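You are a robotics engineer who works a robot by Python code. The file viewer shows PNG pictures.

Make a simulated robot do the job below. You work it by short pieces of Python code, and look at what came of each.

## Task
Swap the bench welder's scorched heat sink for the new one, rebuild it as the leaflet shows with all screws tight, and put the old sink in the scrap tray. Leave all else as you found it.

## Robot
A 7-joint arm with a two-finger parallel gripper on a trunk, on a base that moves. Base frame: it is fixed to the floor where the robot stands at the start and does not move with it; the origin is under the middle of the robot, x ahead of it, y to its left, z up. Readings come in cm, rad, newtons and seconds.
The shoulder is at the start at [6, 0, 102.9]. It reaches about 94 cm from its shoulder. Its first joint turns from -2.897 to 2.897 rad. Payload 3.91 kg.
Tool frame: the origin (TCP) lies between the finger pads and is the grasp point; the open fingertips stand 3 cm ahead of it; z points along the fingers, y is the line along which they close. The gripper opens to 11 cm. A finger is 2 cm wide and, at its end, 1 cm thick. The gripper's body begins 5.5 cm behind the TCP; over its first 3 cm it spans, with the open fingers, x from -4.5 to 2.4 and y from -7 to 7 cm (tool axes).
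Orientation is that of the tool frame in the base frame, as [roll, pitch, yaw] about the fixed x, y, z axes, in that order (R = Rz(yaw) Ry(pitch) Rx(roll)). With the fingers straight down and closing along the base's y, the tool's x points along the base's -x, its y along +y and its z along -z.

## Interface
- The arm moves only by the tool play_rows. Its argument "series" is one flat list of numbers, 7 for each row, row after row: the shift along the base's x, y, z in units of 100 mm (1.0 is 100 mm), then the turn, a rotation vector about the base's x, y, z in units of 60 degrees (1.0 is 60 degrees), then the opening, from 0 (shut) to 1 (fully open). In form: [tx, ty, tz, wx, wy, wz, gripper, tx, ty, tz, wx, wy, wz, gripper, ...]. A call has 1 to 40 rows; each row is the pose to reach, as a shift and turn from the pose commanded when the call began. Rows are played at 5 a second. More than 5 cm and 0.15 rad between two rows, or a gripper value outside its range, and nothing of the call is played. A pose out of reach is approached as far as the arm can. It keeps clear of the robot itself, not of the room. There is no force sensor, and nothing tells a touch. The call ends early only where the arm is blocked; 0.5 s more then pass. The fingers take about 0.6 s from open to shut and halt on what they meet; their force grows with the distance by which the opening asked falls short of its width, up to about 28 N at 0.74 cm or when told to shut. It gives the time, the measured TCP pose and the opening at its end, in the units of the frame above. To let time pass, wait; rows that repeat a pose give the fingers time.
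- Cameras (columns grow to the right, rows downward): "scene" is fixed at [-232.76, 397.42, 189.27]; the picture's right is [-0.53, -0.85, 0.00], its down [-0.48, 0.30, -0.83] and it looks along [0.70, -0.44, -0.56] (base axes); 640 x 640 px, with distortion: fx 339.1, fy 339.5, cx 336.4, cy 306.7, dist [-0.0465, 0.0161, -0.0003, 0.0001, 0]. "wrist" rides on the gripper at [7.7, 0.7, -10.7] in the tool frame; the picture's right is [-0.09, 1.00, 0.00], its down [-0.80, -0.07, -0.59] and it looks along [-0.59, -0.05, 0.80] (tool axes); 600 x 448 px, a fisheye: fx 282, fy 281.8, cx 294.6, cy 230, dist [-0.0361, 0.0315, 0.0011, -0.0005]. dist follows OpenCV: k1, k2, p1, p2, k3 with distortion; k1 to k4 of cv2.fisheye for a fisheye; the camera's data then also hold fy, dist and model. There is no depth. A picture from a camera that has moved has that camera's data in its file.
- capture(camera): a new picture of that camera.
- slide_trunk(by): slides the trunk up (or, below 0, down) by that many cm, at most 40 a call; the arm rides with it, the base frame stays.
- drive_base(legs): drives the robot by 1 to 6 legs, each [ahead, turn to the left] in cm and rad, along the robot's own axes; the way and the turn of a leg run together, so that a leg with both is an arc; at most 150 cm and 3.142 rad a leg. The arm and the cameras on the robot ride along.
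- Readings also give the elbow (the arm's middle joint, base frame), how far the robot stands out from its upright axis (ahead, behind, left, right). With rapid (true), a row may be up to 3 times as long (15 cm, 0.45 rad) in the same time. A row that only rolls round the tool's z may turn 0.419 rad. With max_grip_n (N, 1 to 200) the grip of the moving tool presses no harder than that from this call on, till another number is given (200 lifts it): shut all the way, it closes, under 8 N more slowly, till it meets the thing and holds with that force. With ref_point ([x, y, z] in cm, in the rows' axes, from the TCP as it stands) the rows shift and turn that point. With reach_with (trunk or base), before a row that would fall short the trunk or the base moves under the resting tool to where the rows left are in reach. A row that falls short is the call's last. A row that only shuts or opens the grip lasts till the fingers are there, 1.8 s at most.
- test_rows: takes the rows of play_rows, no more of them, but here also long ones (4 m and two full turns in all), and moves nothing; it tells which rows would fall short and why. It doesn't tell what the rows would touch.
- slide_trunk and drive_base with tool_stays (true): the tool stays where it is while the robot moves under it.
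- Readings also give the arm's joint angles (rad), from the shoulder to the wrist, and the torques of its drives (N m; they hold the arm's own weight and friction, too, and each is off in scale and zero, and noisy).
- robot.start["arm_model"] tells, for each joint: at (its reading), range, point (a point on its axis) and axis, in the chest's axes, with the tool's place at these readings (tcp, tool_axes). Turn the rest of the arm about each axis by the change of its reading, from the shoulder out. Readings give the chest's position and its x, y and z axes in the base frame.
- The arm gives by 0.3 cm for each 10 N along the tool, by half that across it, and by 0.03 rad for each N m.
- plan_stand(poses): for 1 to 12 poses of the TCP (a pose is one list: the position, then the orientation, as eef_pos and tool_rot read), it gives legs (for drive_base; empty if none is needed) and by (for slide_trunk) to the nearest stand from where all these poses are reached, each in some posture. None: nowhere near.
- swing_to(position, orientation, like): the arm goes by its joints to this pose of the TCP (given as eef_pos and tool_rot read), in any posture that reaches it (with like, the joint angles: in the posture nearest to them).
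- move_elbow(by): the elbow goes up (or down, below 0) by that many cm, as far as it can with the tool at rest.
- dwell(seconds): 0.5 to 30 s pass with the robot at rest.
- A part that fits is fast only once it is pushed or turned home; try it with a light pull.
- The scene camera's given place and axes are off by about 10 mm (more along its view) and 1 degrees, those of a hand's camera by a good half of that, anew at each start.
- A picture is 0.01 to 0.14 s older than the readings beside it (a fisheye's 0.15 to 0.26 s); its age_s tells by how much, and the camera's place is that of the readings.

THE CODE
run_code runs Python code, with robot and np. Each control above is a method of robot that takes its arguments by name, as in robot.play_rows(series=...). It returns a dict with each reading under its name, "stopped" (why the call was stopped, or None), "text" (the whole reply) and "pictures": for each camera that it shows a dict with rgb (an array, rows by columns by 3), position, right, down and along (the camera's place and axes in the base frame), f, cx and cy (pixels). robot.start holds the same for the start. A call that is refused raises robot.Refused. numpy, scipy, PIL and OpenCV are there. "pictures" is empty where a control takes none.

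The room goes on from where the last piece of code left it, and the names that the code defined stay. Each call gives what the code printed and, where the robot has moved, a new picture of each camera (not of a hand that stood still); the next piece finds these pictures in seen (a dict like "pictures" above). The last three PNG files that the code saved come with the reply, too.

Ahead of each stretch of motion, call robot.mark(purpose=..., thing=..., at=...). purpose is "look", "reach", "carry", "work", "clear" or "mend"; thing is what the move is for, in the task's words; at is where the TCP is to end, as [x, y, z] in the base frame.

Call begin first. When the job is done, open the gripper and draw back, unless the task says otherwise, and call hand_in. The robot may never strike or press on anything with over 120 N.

Request:
begin()

```text
The code runs in /workdir/runs/start0.
clock: 0.0
eef_pos: [28.85, -20.9, 105.38]
tool_rot: [-3.141, 0.0, 3.141]
gripper_width: 10.99
joint angles: [0.035, -0.157, -0.646, 2.246, -0.11, 1.025, -0.616]
joint torques: [-0.08, -4.98, 0.95, -6.74, 0.0, -0.05, 0.02]
elbow: [3.05, -2.23, 140.81]
trunk travel left (down, up): [-47.4, 13.6]
robot x, y, heading: [0.01, -0.23, 0.003]
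stands out: [34.4, 25.0, 25.8, 27.9]
chest position: [0.01, 0.04, 102.84]
chest axes: [[1.0, 0.0, 0.0], [0.0, 1.0, 0.0], [0.0, 0.0, 1.0]]
at 0 s; pictures: scene, wrist
```

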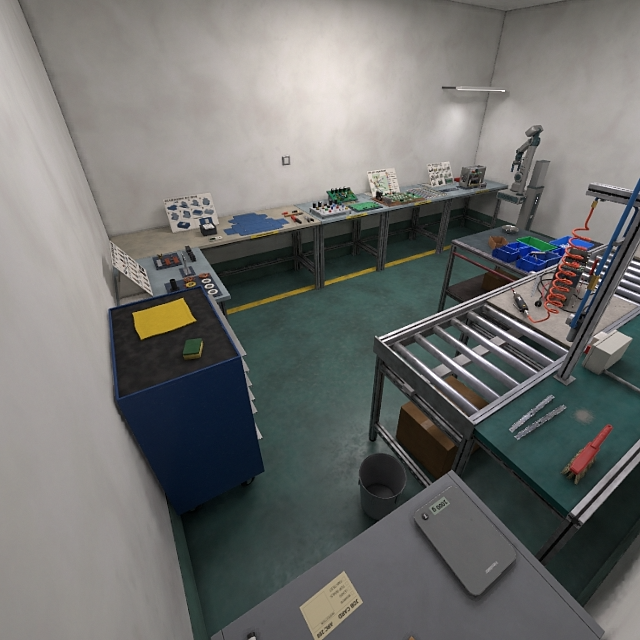

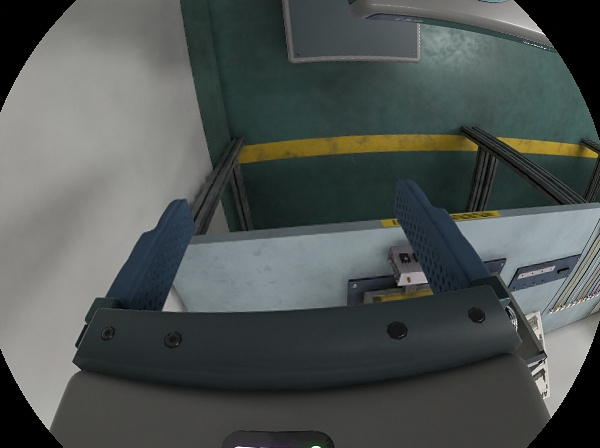

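```python
import numpy as np, cv2
from PIL import Image
s=robot.start
for k,v in s.items():
    if k!='pictures': print(k, v)
for c,p in s['pictures'].items():
    print(c,{k:(v if k!='rgb' else v.shape) for k,v in p.items()})
im=s['pictures']['scene']['rgb']
Image.fromarray(im[110:250,400:570]).resize((1190,980),Image.BICUBIC).save('a.png')
Image.fromarray(s['pictures']['wrist']['rgb']).resize((1500,1120),Image.BICUBIC).save('b.png')
```

```text
stopped None
text clock: 0.0
eef_pos: [28.85, -20.9, 105.38]
tool_rot: [-3.141, 0.0, 3.141]
gripper_width: 10.99
joint angles: [0.035, -0.157, -0.646, 2.246, -0.11, 1.025, -0.616]
joint torques: [-0.08, -4.98, 0.95, -6.74, 0.0, -0.05, 0.02]
elbow: [3.05, -2.23, 140.81]
trunk travel left (down, up): [-47.4, 13.6]
robot x, y, heading: [0.01, -0.23, 0.003]
stands out: [34.4, 25.0, 25.8, 27.9]
chest position: [0.01, 0.04, 102.84]
chest axes: [[1.0, 0.0, 0.0], [0.0, 1.0, 0.0], [0.0, 0.0, 1.0]]
clock 0.0
eef_pos [28.85, -20.9, 105.38]
tool_rot [-3.141, 0.0, 3.141]
gripper_width 10.99
joint angles [0.035, -0.157, -0.646, 2.246, -0.11, 1.025, -0.616]
joint torques [-0.08, -4.98, 0.95, -6.74, 0.0, -0.05, 0.02]
elbow [3.05, -2.23, 140.81]
trunk travel left (down, up) [-47.4, 13.6]
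robot x, y, heading [0.01, -0.23, 0.003]
stands out [34.4, 25.0, 25.8, 27.9]
chest position [0.01, 0.04, 102.84]
chest axes [[1.0, 0.0, 0.0], [0.0, 1.0, 0.0], [0.0, 0.0, 1.0]]
arm_model {'at': [0.03456, -0.15725, -0.64595, 2.24537, -0.11048, 1.02486, -0.61697], 'range': [[-2.86234, 2.86234], [-1.46608, 2.05949], [-2.56563, 2.56563], [0.03491, 2.56563], [-2.86234, 2.86234], [-2.00713, 2.00713], [-3.00197, 3.00197]], 'point': [[6.0, 0.0, -15.99], [6.0, 0.0, 0.01], [4.22, 0.06, 11.27], [2.95, -2.17, 38.01], [12.11, -9.18, 35.41], [28.7, -20.95, 23.05], [28.7, -20.95, 16.05]], 'axis': [[0.0, 0.0, -1.0], [0.0345, 0.9994, 0.0], [-0.1565, 0.0054, 0.9877], [0.6218, 0.7775, 0.0943], [0.6971, -0.4945, -0.5192], [0.5786, 0.8156, 0.0], [0.0, 0.0001, -1.0]], 'slides': [False, False, False, False, False, False, False], 'tcp': [28.7, -20.95, 2.55], 'tool_axes': [[-1.0, 0.0001, 0.0], [0.0001, 1.0, 0.0001], [0.0, 0.0001, -1.0]]}
scene {'position': array([-232.76,  397.42,  189.27]), 'right': array([-0.5269, -0.8499,  0.    ]), 'down': array([-0.4778,  0.2962, -0.827 ]), 'along': array([ 0.7029, -0.4358, -0.5621]), 'f': 339.1, 'cx': 336.4, 'cy': 306.7, 'fy': 339.5, 'dist': array([-0.0465,  0.0161, -0.0003,  0.0001,  0.    ]), 'model': 'radial', 'age_s': 0.065, 'rgb': (640, 640, 3)}
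wrist {'position': array([ 21.02, -20.34, 116.11]), 'right': array([ 0.0886,  0.9961, -0.0015]), 'down': array([ 0.8006, -0.0702,  0.5951]), 'along': array([ 0.5927, -0.054 , -0.8036]), 'f': 282.0, 'cx': 294.6, 'cy': 230.0, 'fy': 281.8, 'dist': array([-0.0361,  0.0315,  0.0011, -0.0005]), 'model': 'fisheye', 'age_s': 0.192, 'rgb': (448, 600, 3)}
at 0 s; pictures: a.png, b.png
```

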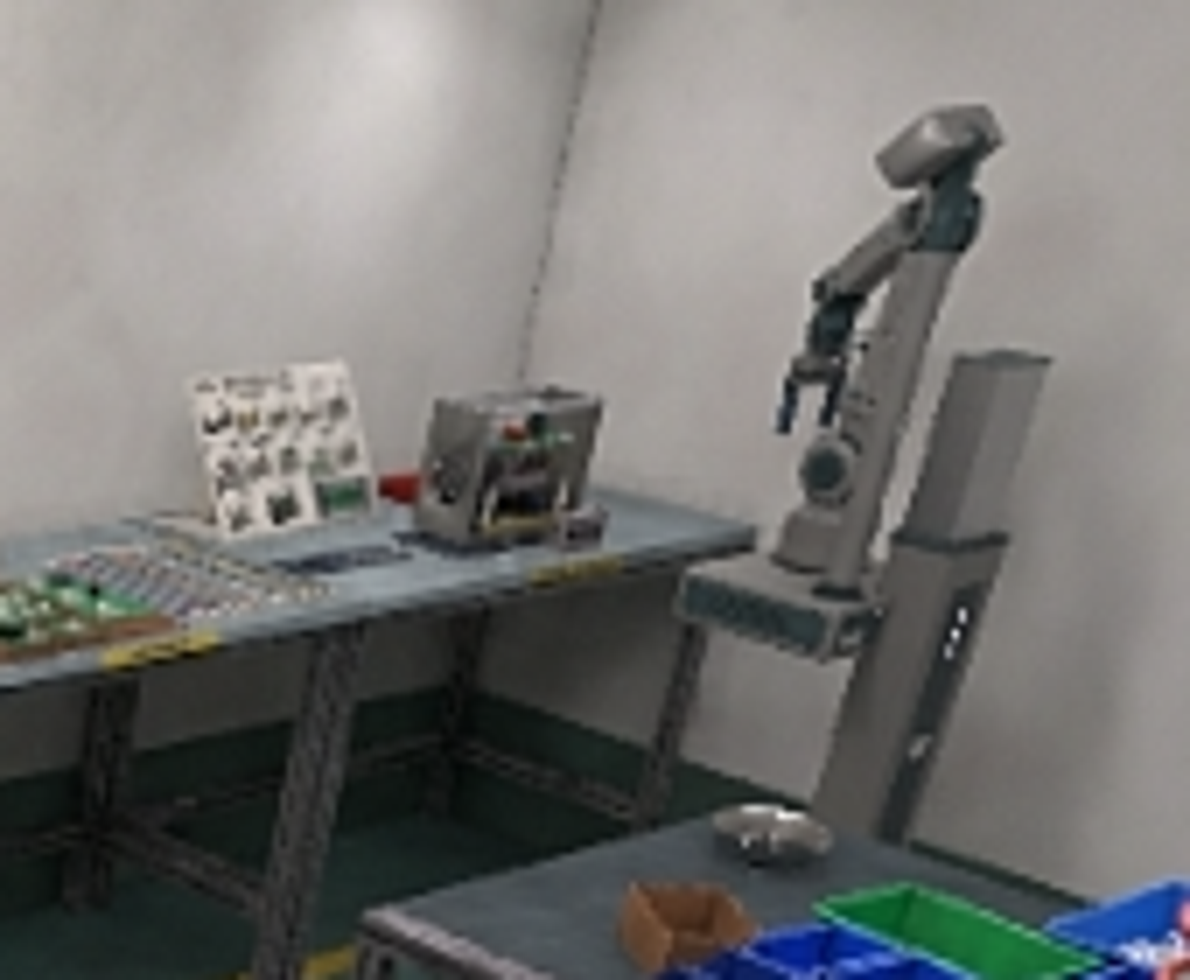

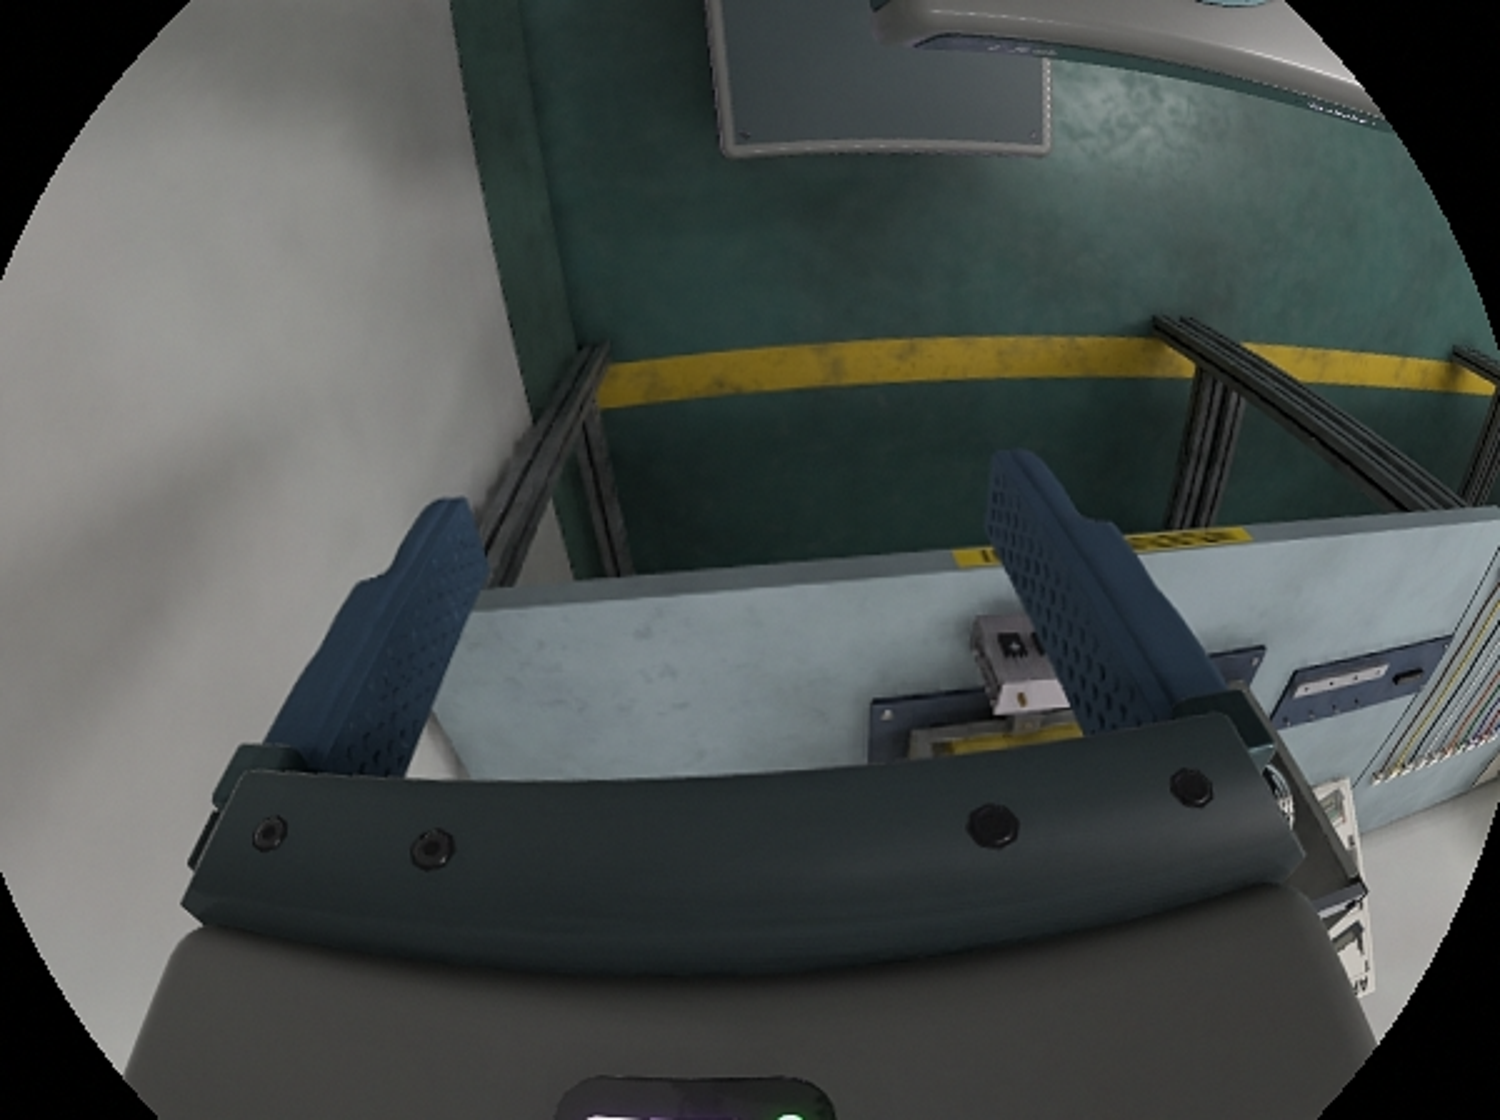

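```python
from scipy.spatial.transform import Rotation as Rot
def ray(p,u,v):
    K=np.array([[p['f'],0,p['cx']],[0,p['fy'],p['cy']],[0,0,1.]])
    pt=np.array([[[u,v]]],float)
    if p['model']=='fisheye':
        x=(u-p['cx'])/p['f']; y=(v-p['cy'])/p['fy']; rd=np.hypot(x,y); th=rd; k=p['dist']
        for i in range(30):
            th=rd/(1+k[0]*th**2+k[1]*th**4+k[2]*th**6+k[3]*th**8)
        d=np.array([np.sin(th)*x/max(rd,1e-9),np.sin(th)*y/max(rd,1e-9),np.cos(th)])
    else:
        n=cv2.undistortPoints(pt,K,np.array(p['dist']))[0,0]; d=np.array([n[0],n[1],1.])
    w=d[0]*np.array(p['right'])+d[1]*np.array(p['down'])+d[2]*np.array(p['along'])
    return np.array(p['position'],float), w/np.linalg.norm(w)
def proj(p,P):
    P=np.atleast_2d(np.array(P,float))-p['position']
    c=np.stack([P@p['right'],P@p['down'],P@p['along']],-1)
    k=p['dist']
    if p['model']=='fisheye':
        r=np.hypot(c[:,0],c[:,1]); th=np.arctan2(r,c[:,2]); rd=th*(1+k[0]*th**2+k[1]*th**4+k[2]*th**6+k[3]*th**8)
        r=np.maximum(r,1e-9)
        return np.stack([p['cx']+p['f']*rd*c[:,0]/r,p['cy']+p['fy']*rd*c[:,1]/r],-1)
    x=c[:,0]/c[:,2];y=c[:,1]/c[:,2];r2=x*x+y*y;s=1+k[0]*r2+k[1]*r2*r2
    return np.stack([p['cx']+p['f']*x*s,p['cy']+p['fy']*y*s],-1)
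def onz(p,u,v,z):
    o,d=ray(p,u,v); return o+d*(z-o[2])/d[2]
def onplane(p,u,v,ax,val):
    o,d=ray(p,u,v); return o+d*(val-o[ax])/d[ax]
def tri(obs):
    A=np.zeros((3,3));b=np.zeros(3);rs=[]
    for p,u,v in obs:
        o,d=ray(p,u,v);M=np.eye(3)-np.outer(d,d);A+=M;b+=M@o;rs.append((o,M))
    X=np.linalg.solve(A,b)
    return X.round(2),[round(float(np.linalg.norm(M@(X-o))),2) for o,M in rs]
np.set_printoptions(precision=3,suppress=True)
S0=s['pictures']['scene'];W0=s['pictures']['wrist']
def sc(x,y): return (S0,400+x/7,110+y/7)
def w0(x,y): return (W0,x/2.5,y/2.5)
print('table corner',tri([sc(755,527),w0(400,612)]))
print('yellow label',tri([sc(620,565),w0(955,558)]),tri([sc(532,578),w0(1250,535)]))
print('floor leg',onz(*w0(600,345),0),onz(*w0(1170,320),0))
for z in (72,75,78,80):
    print(z,'edge',onz(*w0(480,612),z),onz(*w0(1490,522),z),'plate',onz(*w0(872,700),z),onz(*w0(1265,648),z),'mat',onz(*w0(1295,672),z),onz(*w0(1450,637),z))
    print('   leaflet',onz(*sc(225,543),z),onz(*sc(378,515),z),'red',onz(*sc(400,503),z),'welder',onz(*sc(470,550),z),onz(*sc(420,530),z),onz(*sc(755,527),z))
```

```text
table corner (array([ 52.78, -56.7 ,  68.84]), [4.3, 4.3])
yellow label (array([47.89, -8.27, 71.06]), [5.26, 5.26]) (array([46.45, 18.24, 72.97]), [5.08, 5.08])
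floor leg [ 55.385 -47.224   0.   ] [53.899 59.034  0.   ]
72 edge [ 55.559 -45.505  72.   ] [53.576 68.249 72.   ] plate [ 68.957 -12.119  72.   ] [68.477 33.257 72.   ] mat [73.459 40.898 72.   ] [72.845 74.163 72.   ]
   leaflet [81.461 56.769 72.   ] [81.147 16.098 72.   ] red [85.346  5.158 72.   ] welder [55.114 20.497 72.   ] [69.451 17.609 72.   ] [ 38.639 -41.546  72.   ]
75 edge [ 53.21  -43.793  75.   ] [51.362 62.224 75.   ] plate [ 65.696 -12.678  75.   ] [65.249 29.612 75.   ] mat [69.893 36.734 75.   ] [69.32  67.736 75.   ]
   leaflet [73.422 65.484 75.   ] [73.116 25.853 75.   ] red [77.208 15.193 75.   ] welder [47.749 30.14  75.   ] [61.72  27.326 75.   ] [ 31.696 -30.316  75.   ]
78 edge [ 50.861 -42.082  78.   ] [49.148 56.199 78.   ] plate [ 62.436 -13.237  78.   ] [62.022 25.966 78.   ] mat [66.326 32.569 78.   ] [65.796 61.309 78.   ]
   leaflet [65.384 74.198 78.   ] [65.086 35.608 78.   ] red [69.07  25.228 78.   ] welder [40.385 39.782 78.   ] [53.989 37.042 78.   ] [ 24.754 -19.086  78.   ]
80 edge [ 49.295 -40.941  80.   ] [47.672 52.182 80.   ] plate [ 60.263 -13.61   80.   ] [59.87  23.536 80.   ] mat [63.948 29.792 80.   ] [63.446 57.024 80.   ]
   leaflet [60.025 80.008 80.   ] [59.732 42.111 80.   ] red [63.645 31.917 80.   ] welder [35.475 46.21  80.   ] [48.835 43.519 80.   ] [ 20.125 -11.6    80.   ]
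at 0 s; pictures: none, as the robot has not moved
```

```python
import pickle,os
def RPY(r): return Rot.from_euler('xyz',r)
R0=Rot.from_matrix(np.array([[-1,0,0],[0,1,0],[0,0,-1.]]))
def ori(yaw=0,tilt=0,roll=0):
    # yaw about base z (deg), tilt: fingers lean toward the hand's forward (deg), roll about the fingers
    return Rot.from_euler('z',yaw,degrees=True)*Rot.from_euler('y',-tilt,degrees=True)*R0*Rot.from_euler('z',roll,degrees=True)
class St: pass
st=St(); st.p=np.array(s['eef_pos'],float); st.R=RPY(s['tool_rot']); st.g=1.0; st.last=s
PICS={}
def rows_for(way,vmax=4.0,wmax=0.13,ease=True):
    # way: list of (pos,R,grip); returns rows
    rows=[];p,R,g=st.p,st.R,st.g
    for w in way:
        P=np.array(w[0],float) if w[0] is not None else p
        Q=w[1] if len(w)>1 and w[1] is not None else R
        G=w[2] if len(w)>2 and w[2] is not None else g
        v=w[3] if len(w)>3 else vmax
        rv=(Q*R.inv()).as_rotvec()
        n=int(max(1,np.ceil(np.linalg.norm(P-p)/v-1e-6),np.ceil(np.linalg.norm(rv)/wmax-1e-6)))
        for i in range(1,n+1):
            t=i/n
            rows.append((p+(P-p)*t,Rot.from_rotvec(rv*t)*R,g+(G-g)*t))
        p,R,g=P,Q,G
    return rows
def ser(rows):
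    out=[]
    for P,Q,G in rows:
        out+=list((P-st.p)/10)+list((Q*st.R.inv()).as_rotvec()/(np.pi/3))+[float(np.clip(G,0,1))]
    return [float(x) for x in out]
def show(r):
    print({k:r.get(k) for k in ('clock','eef_pos','tool_rot','gripper_width','stopped','joint angles','elbow')})
def sync(r):
    st.p=np.array(r['eef_pos'],float); st.R=RPY(r['tool_rot'])
def play(rows,quiet=False,**kw):
    for i in range(0,len(rows),40):
        ch=rows[i:i+40]
        r=robot.play_rows(series=ser(ch),**kw); st.last=r
        st.p,st.R,st.g=ch[-1]
        err=np.array(r['eef_pos'])-st.p
        if r['stopped'] or np.linalg.norm(err)>1.0:
            print('!!',r['text']); sync(r); return r
    if not quiet: show(r); print('err',err,(RPY(r['tool_rot'])*st.R.inv()).as_rotvec())
    return r
def go(*way,vmax=4.0,wmax=0.13,**kw): return play(rows_for(way,vmax,wmax),**kw)
def test(*way):
    r=robot.test_rows(series=ser(rows_for(way,vmax=10,wmax=0.3)[:40])); print(r['text'])
def cap(name):
    r=robot.capture(camera='wrist'); p=r['pictures']['wrist']; p=dict(p); p['tcp']=st.last['eef_pos']; p['rot']=st.last['tool_rot']; PICS[name]=p; return p
def view(p,fn,box=None,sc=2.5,flip=False):
    im=p['rgb']
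    if box is None: box=(0,0,im.shape[1],im.shape[0])
    c=im[box[1]:box[3],box[0]:box[2]]
    c=cv2.resize(c,None,fx=sc,fy=sc,interpolation=cv2.INTER_CUBIC)
    if flip: c=c[::-1,::-1]
    Image.fromarray(c).save(fn)
test(([52,20,120],ori(10,10)))
robot.mark(purpose='look',thing='bench welder, parts and leaflet',at=[52,20,120])
r=go(([52,20,120],ori(10,10)))
p=cap('A'); view(p,'a.png',flip=True)
```

```text
every row is in reach
{'clock': 3.1, 'eef_pos': [51.8, 20.03, 119.98], 'tool_rot': [3.138, 0.17, -2.966], 'gripper_width': 10.99, 'stopped': None, 'joint angles': [-0.4, 0.206, 0.035, 1.445, -0.051, 1.326, 0.265], 'elbow': [16.3, 4.55, 139.46]}
err [-0.2   0.03 -0.02] [0.003 0.005 0.002]
at 3 s; pictures: scene, wrist, a.png
```

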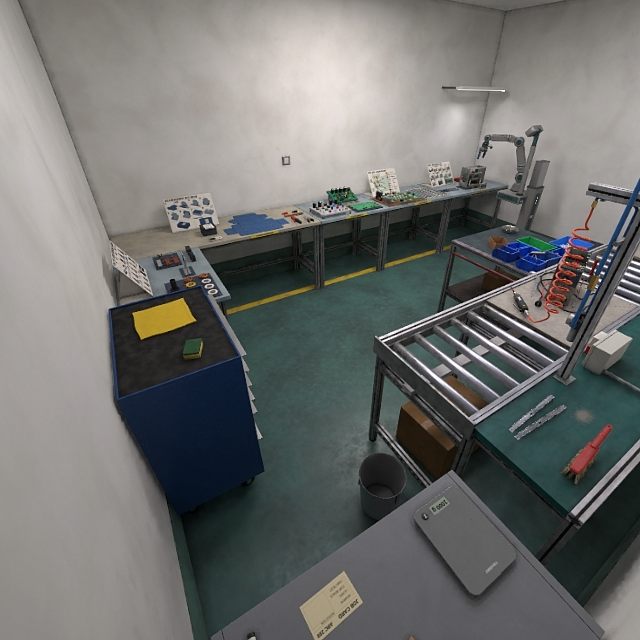

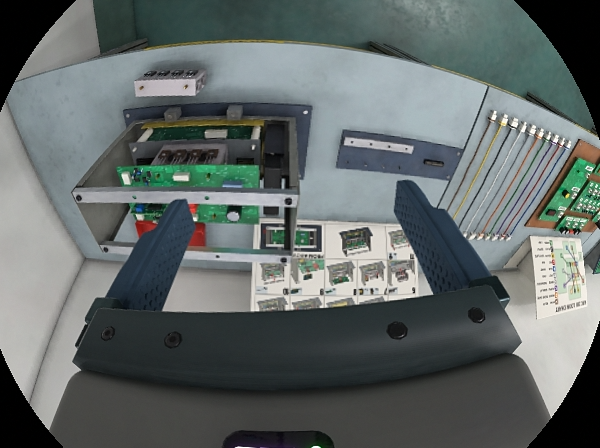

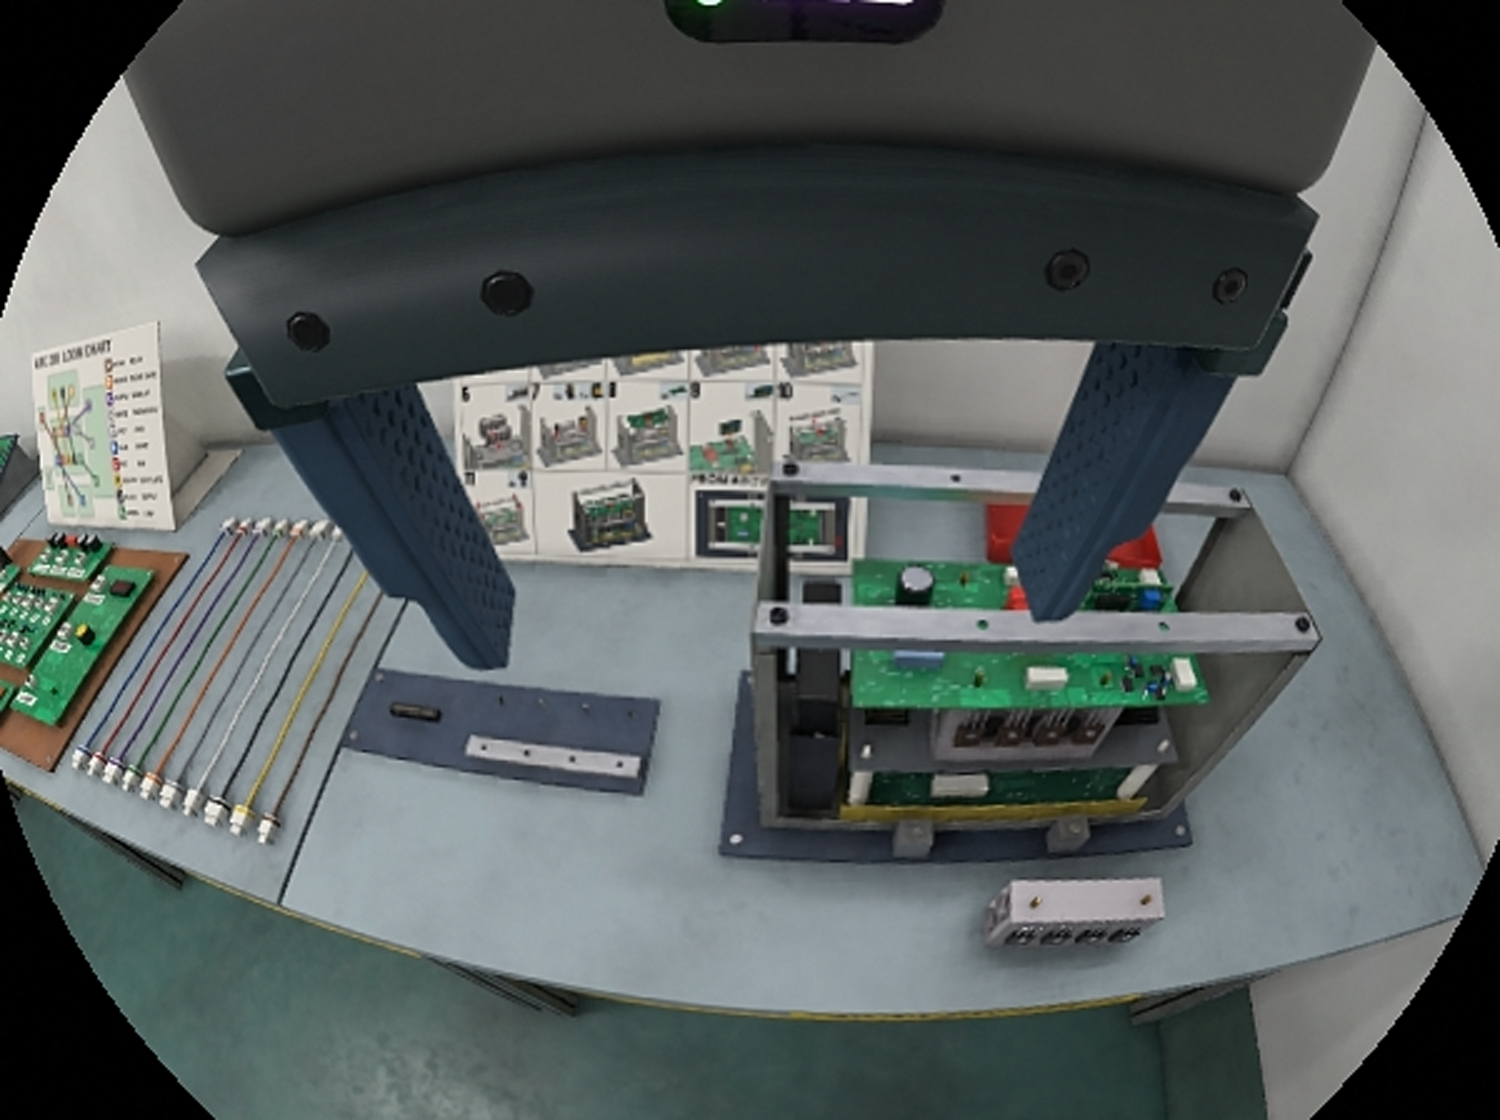

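```python
A=PICS['A']
def fl(p,x,y,sc=2.5,box=(0,0,600,448)): # coordinates in a flipped view -> picture
    return (p,box[2]-0.5-(x+0.5)/sc,box[3]-0.5-(y+0.5)/sc)
def nf(p,x,y,sc=2.5,box=(0,0,600,448)):
    return (p,box[0]-0.5+(x+0.5)/sc,box[1]-0.5+(y+0.5)/sc)
print('plate screw R',tri([fl(A,1181,830),nf(W0,887,715)]))
print('plate screw L',tri([fl(A,736,839),nf(W0,1254,660)]))
print('mat corner',tri([fl(A,643,795),nf(W0,1295,672)]))
print('sink stud',tri([fl(A,1146,899),nf(W0,1022,697)]))
for nm,(x,y) in dict(leafBR=(868,575),leafBL=(470,560),matFL=(342,752),matBL=(380,670),matBR=(660,700),edge=(800,1012),edgeL=(282,905),edgeR=(1490,905),back=(1288,474),tray=(985,562),tray2=(1162,565)).items():
    print(nm,onz(*fl(A,x,y),75))
view(A,'a.png',(60,50,320,280),5,True)
view(A,'b.png',(240,110,480,320),5,True)
```

```text
plate screw R (array([ 62.54, -12.45,  79.82]), [0.22, 0.22])
plate screw L (array([62.24, 23.6 , 79.17]), [0.19, 0.19])
mat corner (array([65.45, 31.33, 78.74]), [0.13, 0.13])
sink stud (array([55.02, -4.56, 86.1 ]), [0.23, 0.23])
leafBR [94.725 13.161 75.   ]
leafBL [93.402 58.635 75.   ]
matFL [66.186 63.335 75.   ]
matBL [76.536 63.282 75.   ]
matBR [77.199 32.409 75.   ]
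edge [49.94  17.707 75.   ]
edgeL [49.412 63.154 75.   ]
edgeR [ 50.806 -54.593  75.   ]
back [120.682 -56.445  75.   ]
tray [97.608 -0.175 75.   ]
tray2 [ 98.586 -23.402  75.   ]
at 3 s; pictures: a.png, b.png
```

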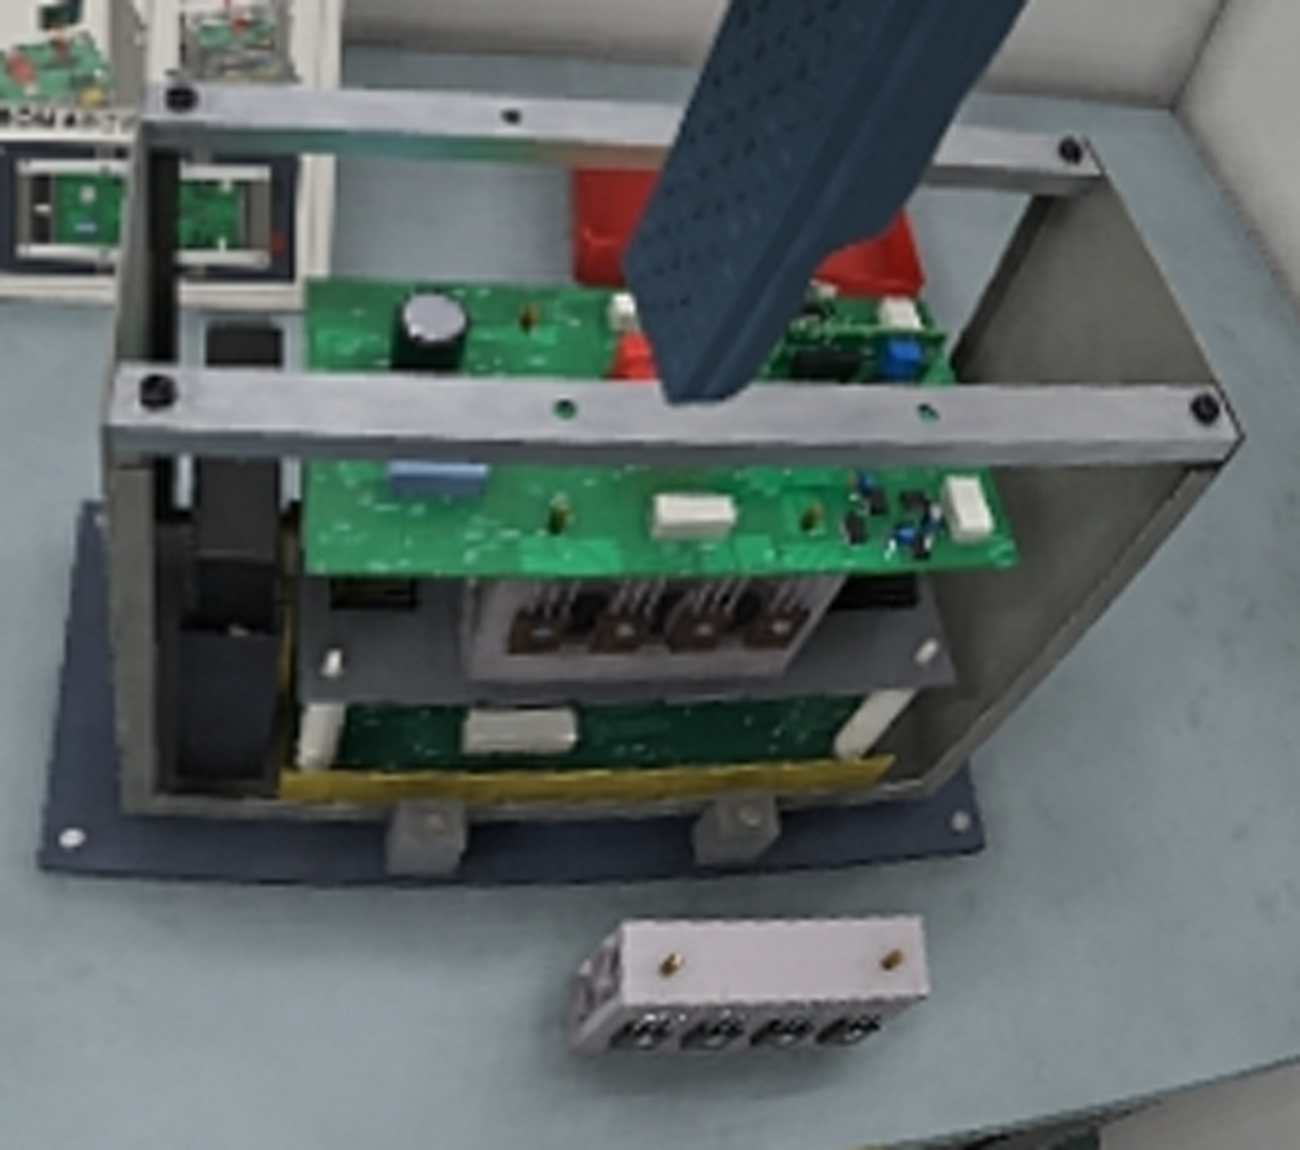

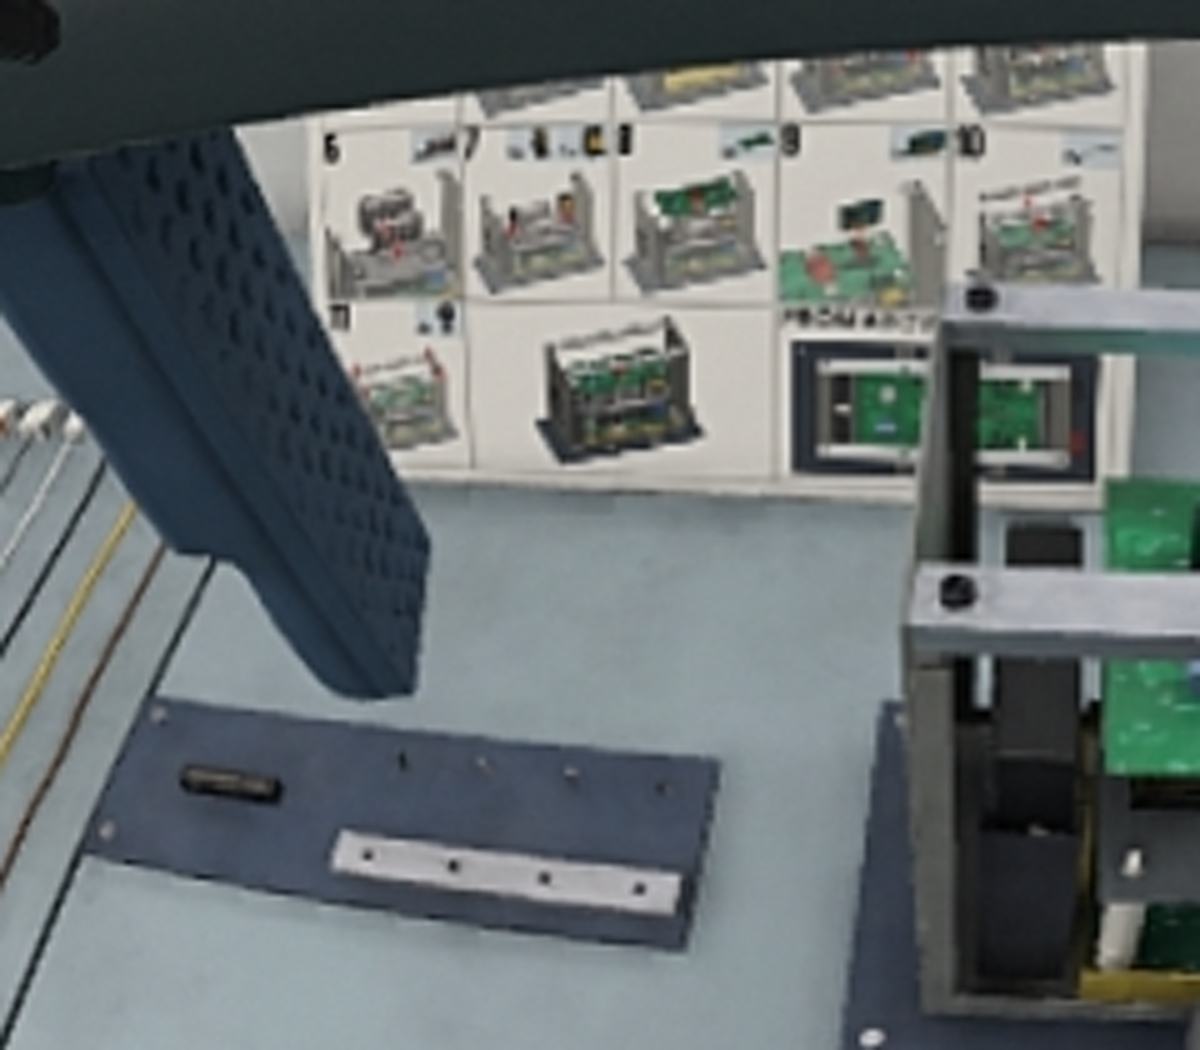

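```python
robot.mark(purpose='look',thing='leaflet',at=[63,37,120])
r=robot.drive_base(legs=[[20,0.3]]); st.last=r; print(r['text']); sync(r)
p=cap('B'); view(p,'a.png',flip=True)
```

```text
clock: 5.0
eef_pos: [63.53, 37.1, 119.95]
tool_rot: [3.141, 0.17, -2.669]
gripper_width: 10.99
joint angles: [-0.398, 0.202, 0.035, 1.45, -0.049, 1.321, 0.262]
joint torques: [-0.31, -16.23, 0.25, -7.55, -0.06, -0.23, 0.04]
elbow: [34.2, 12.21, 139.44]
trunk travel left (down, up): [-47.4, 13.6]
robot x, y, heading: [19.66, 2.94, 0.29]
stands out: [55.5, 25.1, 27.0, 25.8]
chest position: [19.79, 2.92, 102.91]
chest axes: [[0.9565, 0.2917, -0.0003], [-0.2917, 0.9565, -0.0002], [0.0002, 0.0003, 1.0]]
at 5 s; pictures: scene, wrist, a.png
```

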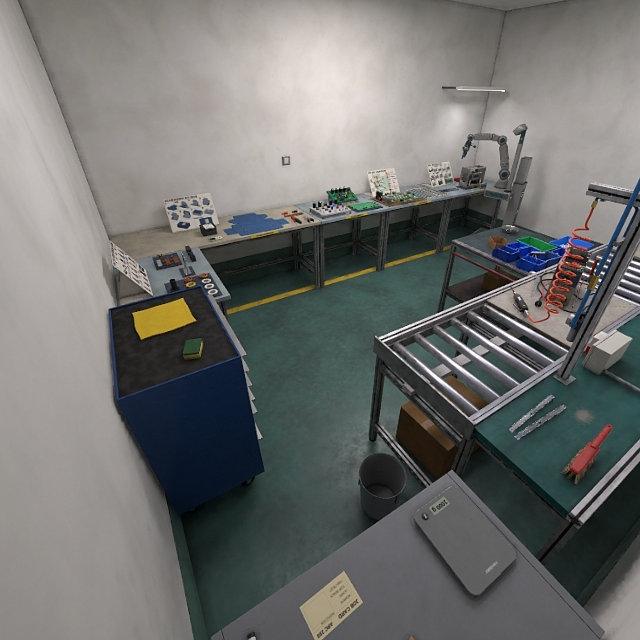

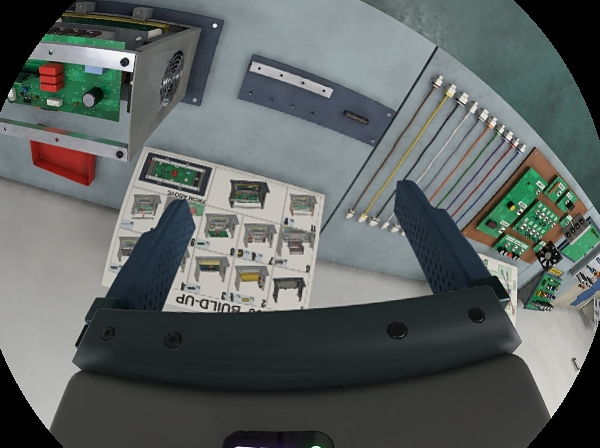

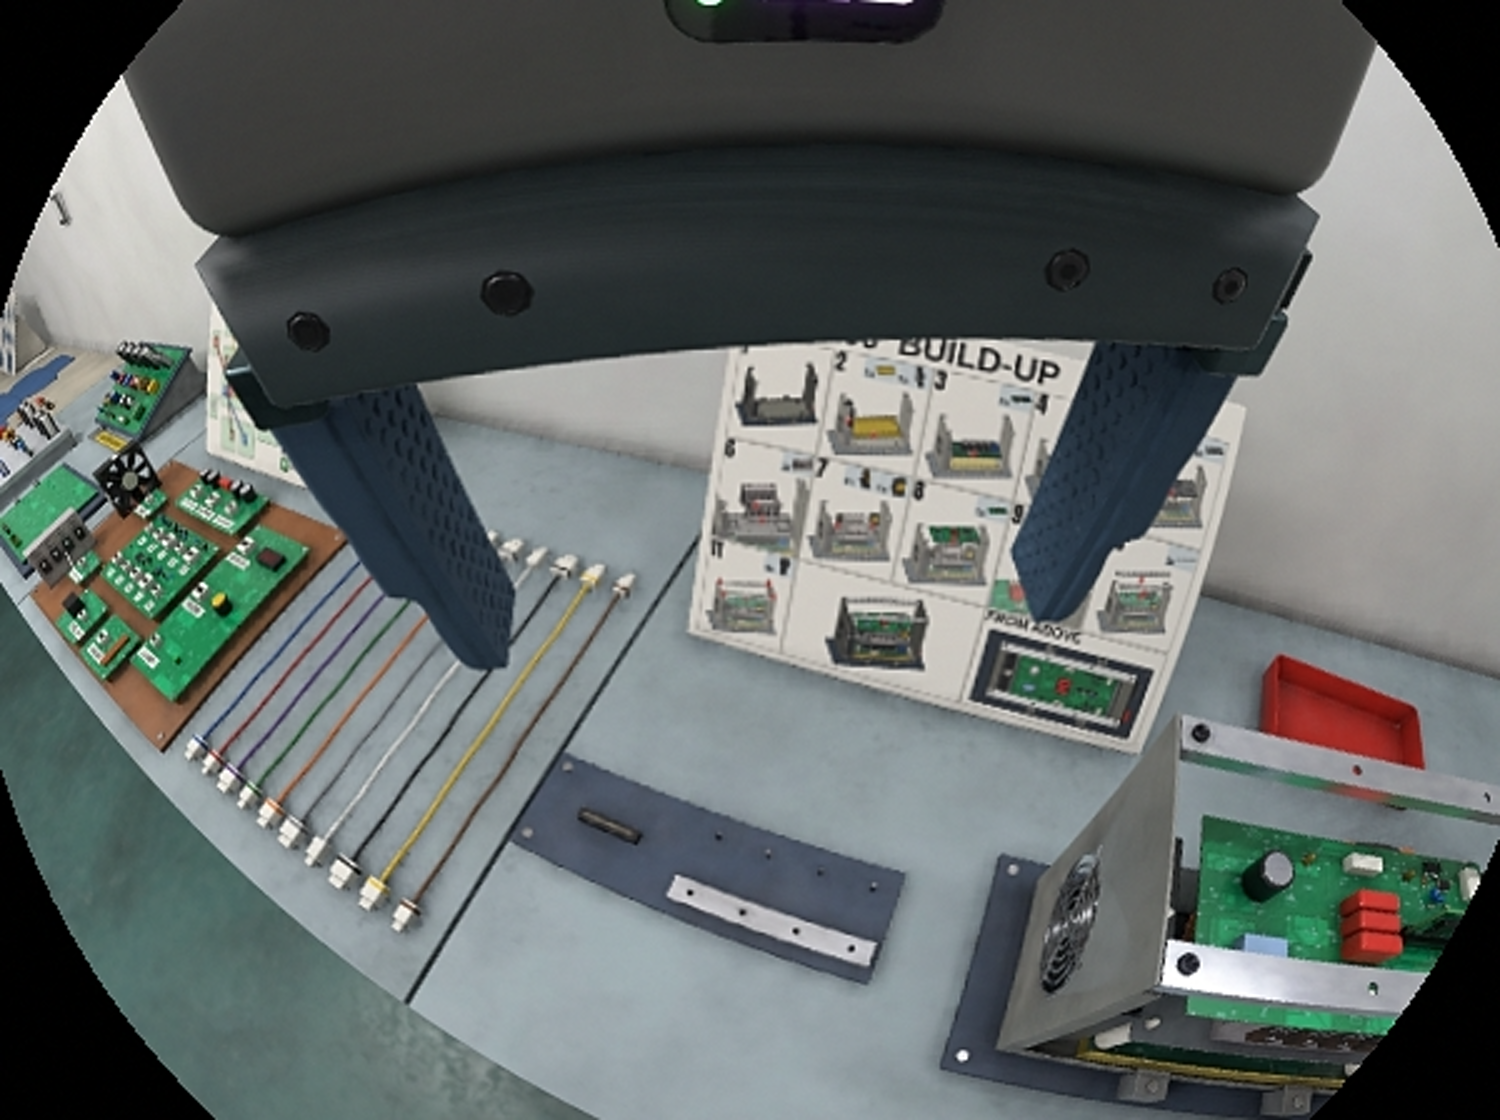

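```python
B=PICS['B']
for nm,a,b in [('screwFL',(779,615),(1188,962)),('screwBL',(790,468),(1201,733)),('plateFL',(736,839),(962,1056)),('matFR',(643,795),(866,982)),('matBR',(660,700),(905,874)),('hole1',(484,747),(690,892)),('hole4',(620,765),(851,948)),('leafBR',(868,575),(1137,753)),('n6',(466,396),(730,449)),('n7',(536,391),(822,468)),('railhole',(982,624),(1372,988)),('cap',(916,578),(1274,868))]:
    print(nm,tri([fl(A,*a),fl(B,*b)]))
for nm,xy in dict(leafBL=(688,632),leafBR=(1137,753)).items(): print(nm,onz(*fl(B,*xy),78.5))
print(onz(*fl(B,1278,655),81),onz(*fl(B,1418,708),81),onz(*fl(B,1262,725),81))
```

```text
screwFL (array([ 63.51,  20.43, 104.56]), [0.09, 0.09])
screwBL (array([ 74.03,  20.61, 104.89]), [0.03, 0.03])
plateFL (array([61.74, 23.29, 81.05]), [0.07, 0.07])
matFR (array([65.21, 30.99, 79.68]), [0.08, 0.08])
matBR (array([73.62, 30.98, 80.67]), [0.05, 0.05])
hole1 (array([66.7 , 44.6 , 81.29]), [0.11, 0.11])
hole4 (array([66.85, 32.85, 81.3 ]), [0.12, 0.12])
leafBR (array([90.46, 13.7 , 79.27]), [0.13, 0.13])
n6 (array([96.05, 53.69, 95.88]), [0.13, 0.13])
n7 (array([95.88, 45.8 , 96.31]), [0.04, 0.04])
railhole (array([ 63.64,  10.88, 104.38]), [0.04, 0.04])
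cap (array([71.1 , 12.95, 99.44]), [0.03, 0.03])
leafBL [90.111 56.175 78.5  ]
leafBR [90.88  13.494 78.5  ]
[104.948  -1.71   81.   ] [102.947 -21.286  81.   ] [95.463  1.237 81.   ]
at 5 s; pictures: none, as the robot has not moved
```

```python
robot.mark(purpose='look',thing='leaflet',at=[88,39,98])
test(([88,39,98],ori(0,48)))
r=go(([88,39,98],ori(0,48)))
p=cap('C'); view(p,'a.png',(0,0,600,320),3,flip=True)
def rect(p,o,ex,ey,w,h,ppc=30):
    o=np.array(o,float);ex=np.array(ex,float);ey=np.array(ey,float)
    U,V=np.meshgrid(np.arange(int(w*ppc))/ppc,np.arange(int(h*ppc))/ppc)
    P=o+U[...,None]*ex+V[...,None]*ey
    q=proj(p,P.reshape(-1,3)).reshape(U.shape+(2,)).astype(np.float32)
    return cv2.remap(p['rgb'],q[...,0],q[...,1],cv2.INTER_CUBIC)
up=np.array([np.sin(.315),0,np.cos(.315)])
Image.fromarray(rect(p,np.array([90.4,57,79])+31*up,[0,-1,0],-up,45,32,36)).save('b.png')
```

```text
every row is in reach
{'clock': 7.3, 'eef_pos': [87.95, 38.82, 97.99], 'tool_rot': [3.139, 0.835, 3.14], 'gripper_width': 10.99, 'stopped': None, 'joint angles': [-0.648, 0.766, -0.494, 1.482, -0.531, 0.316, 1.148], 'elbow': [43.63, 27.02, 127.87]}
err [-0.05 -0.18 -0.01] [0.002 0.003 0.   ]
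at 7 s; pictures: scene, wrist, a.png, b.png
```

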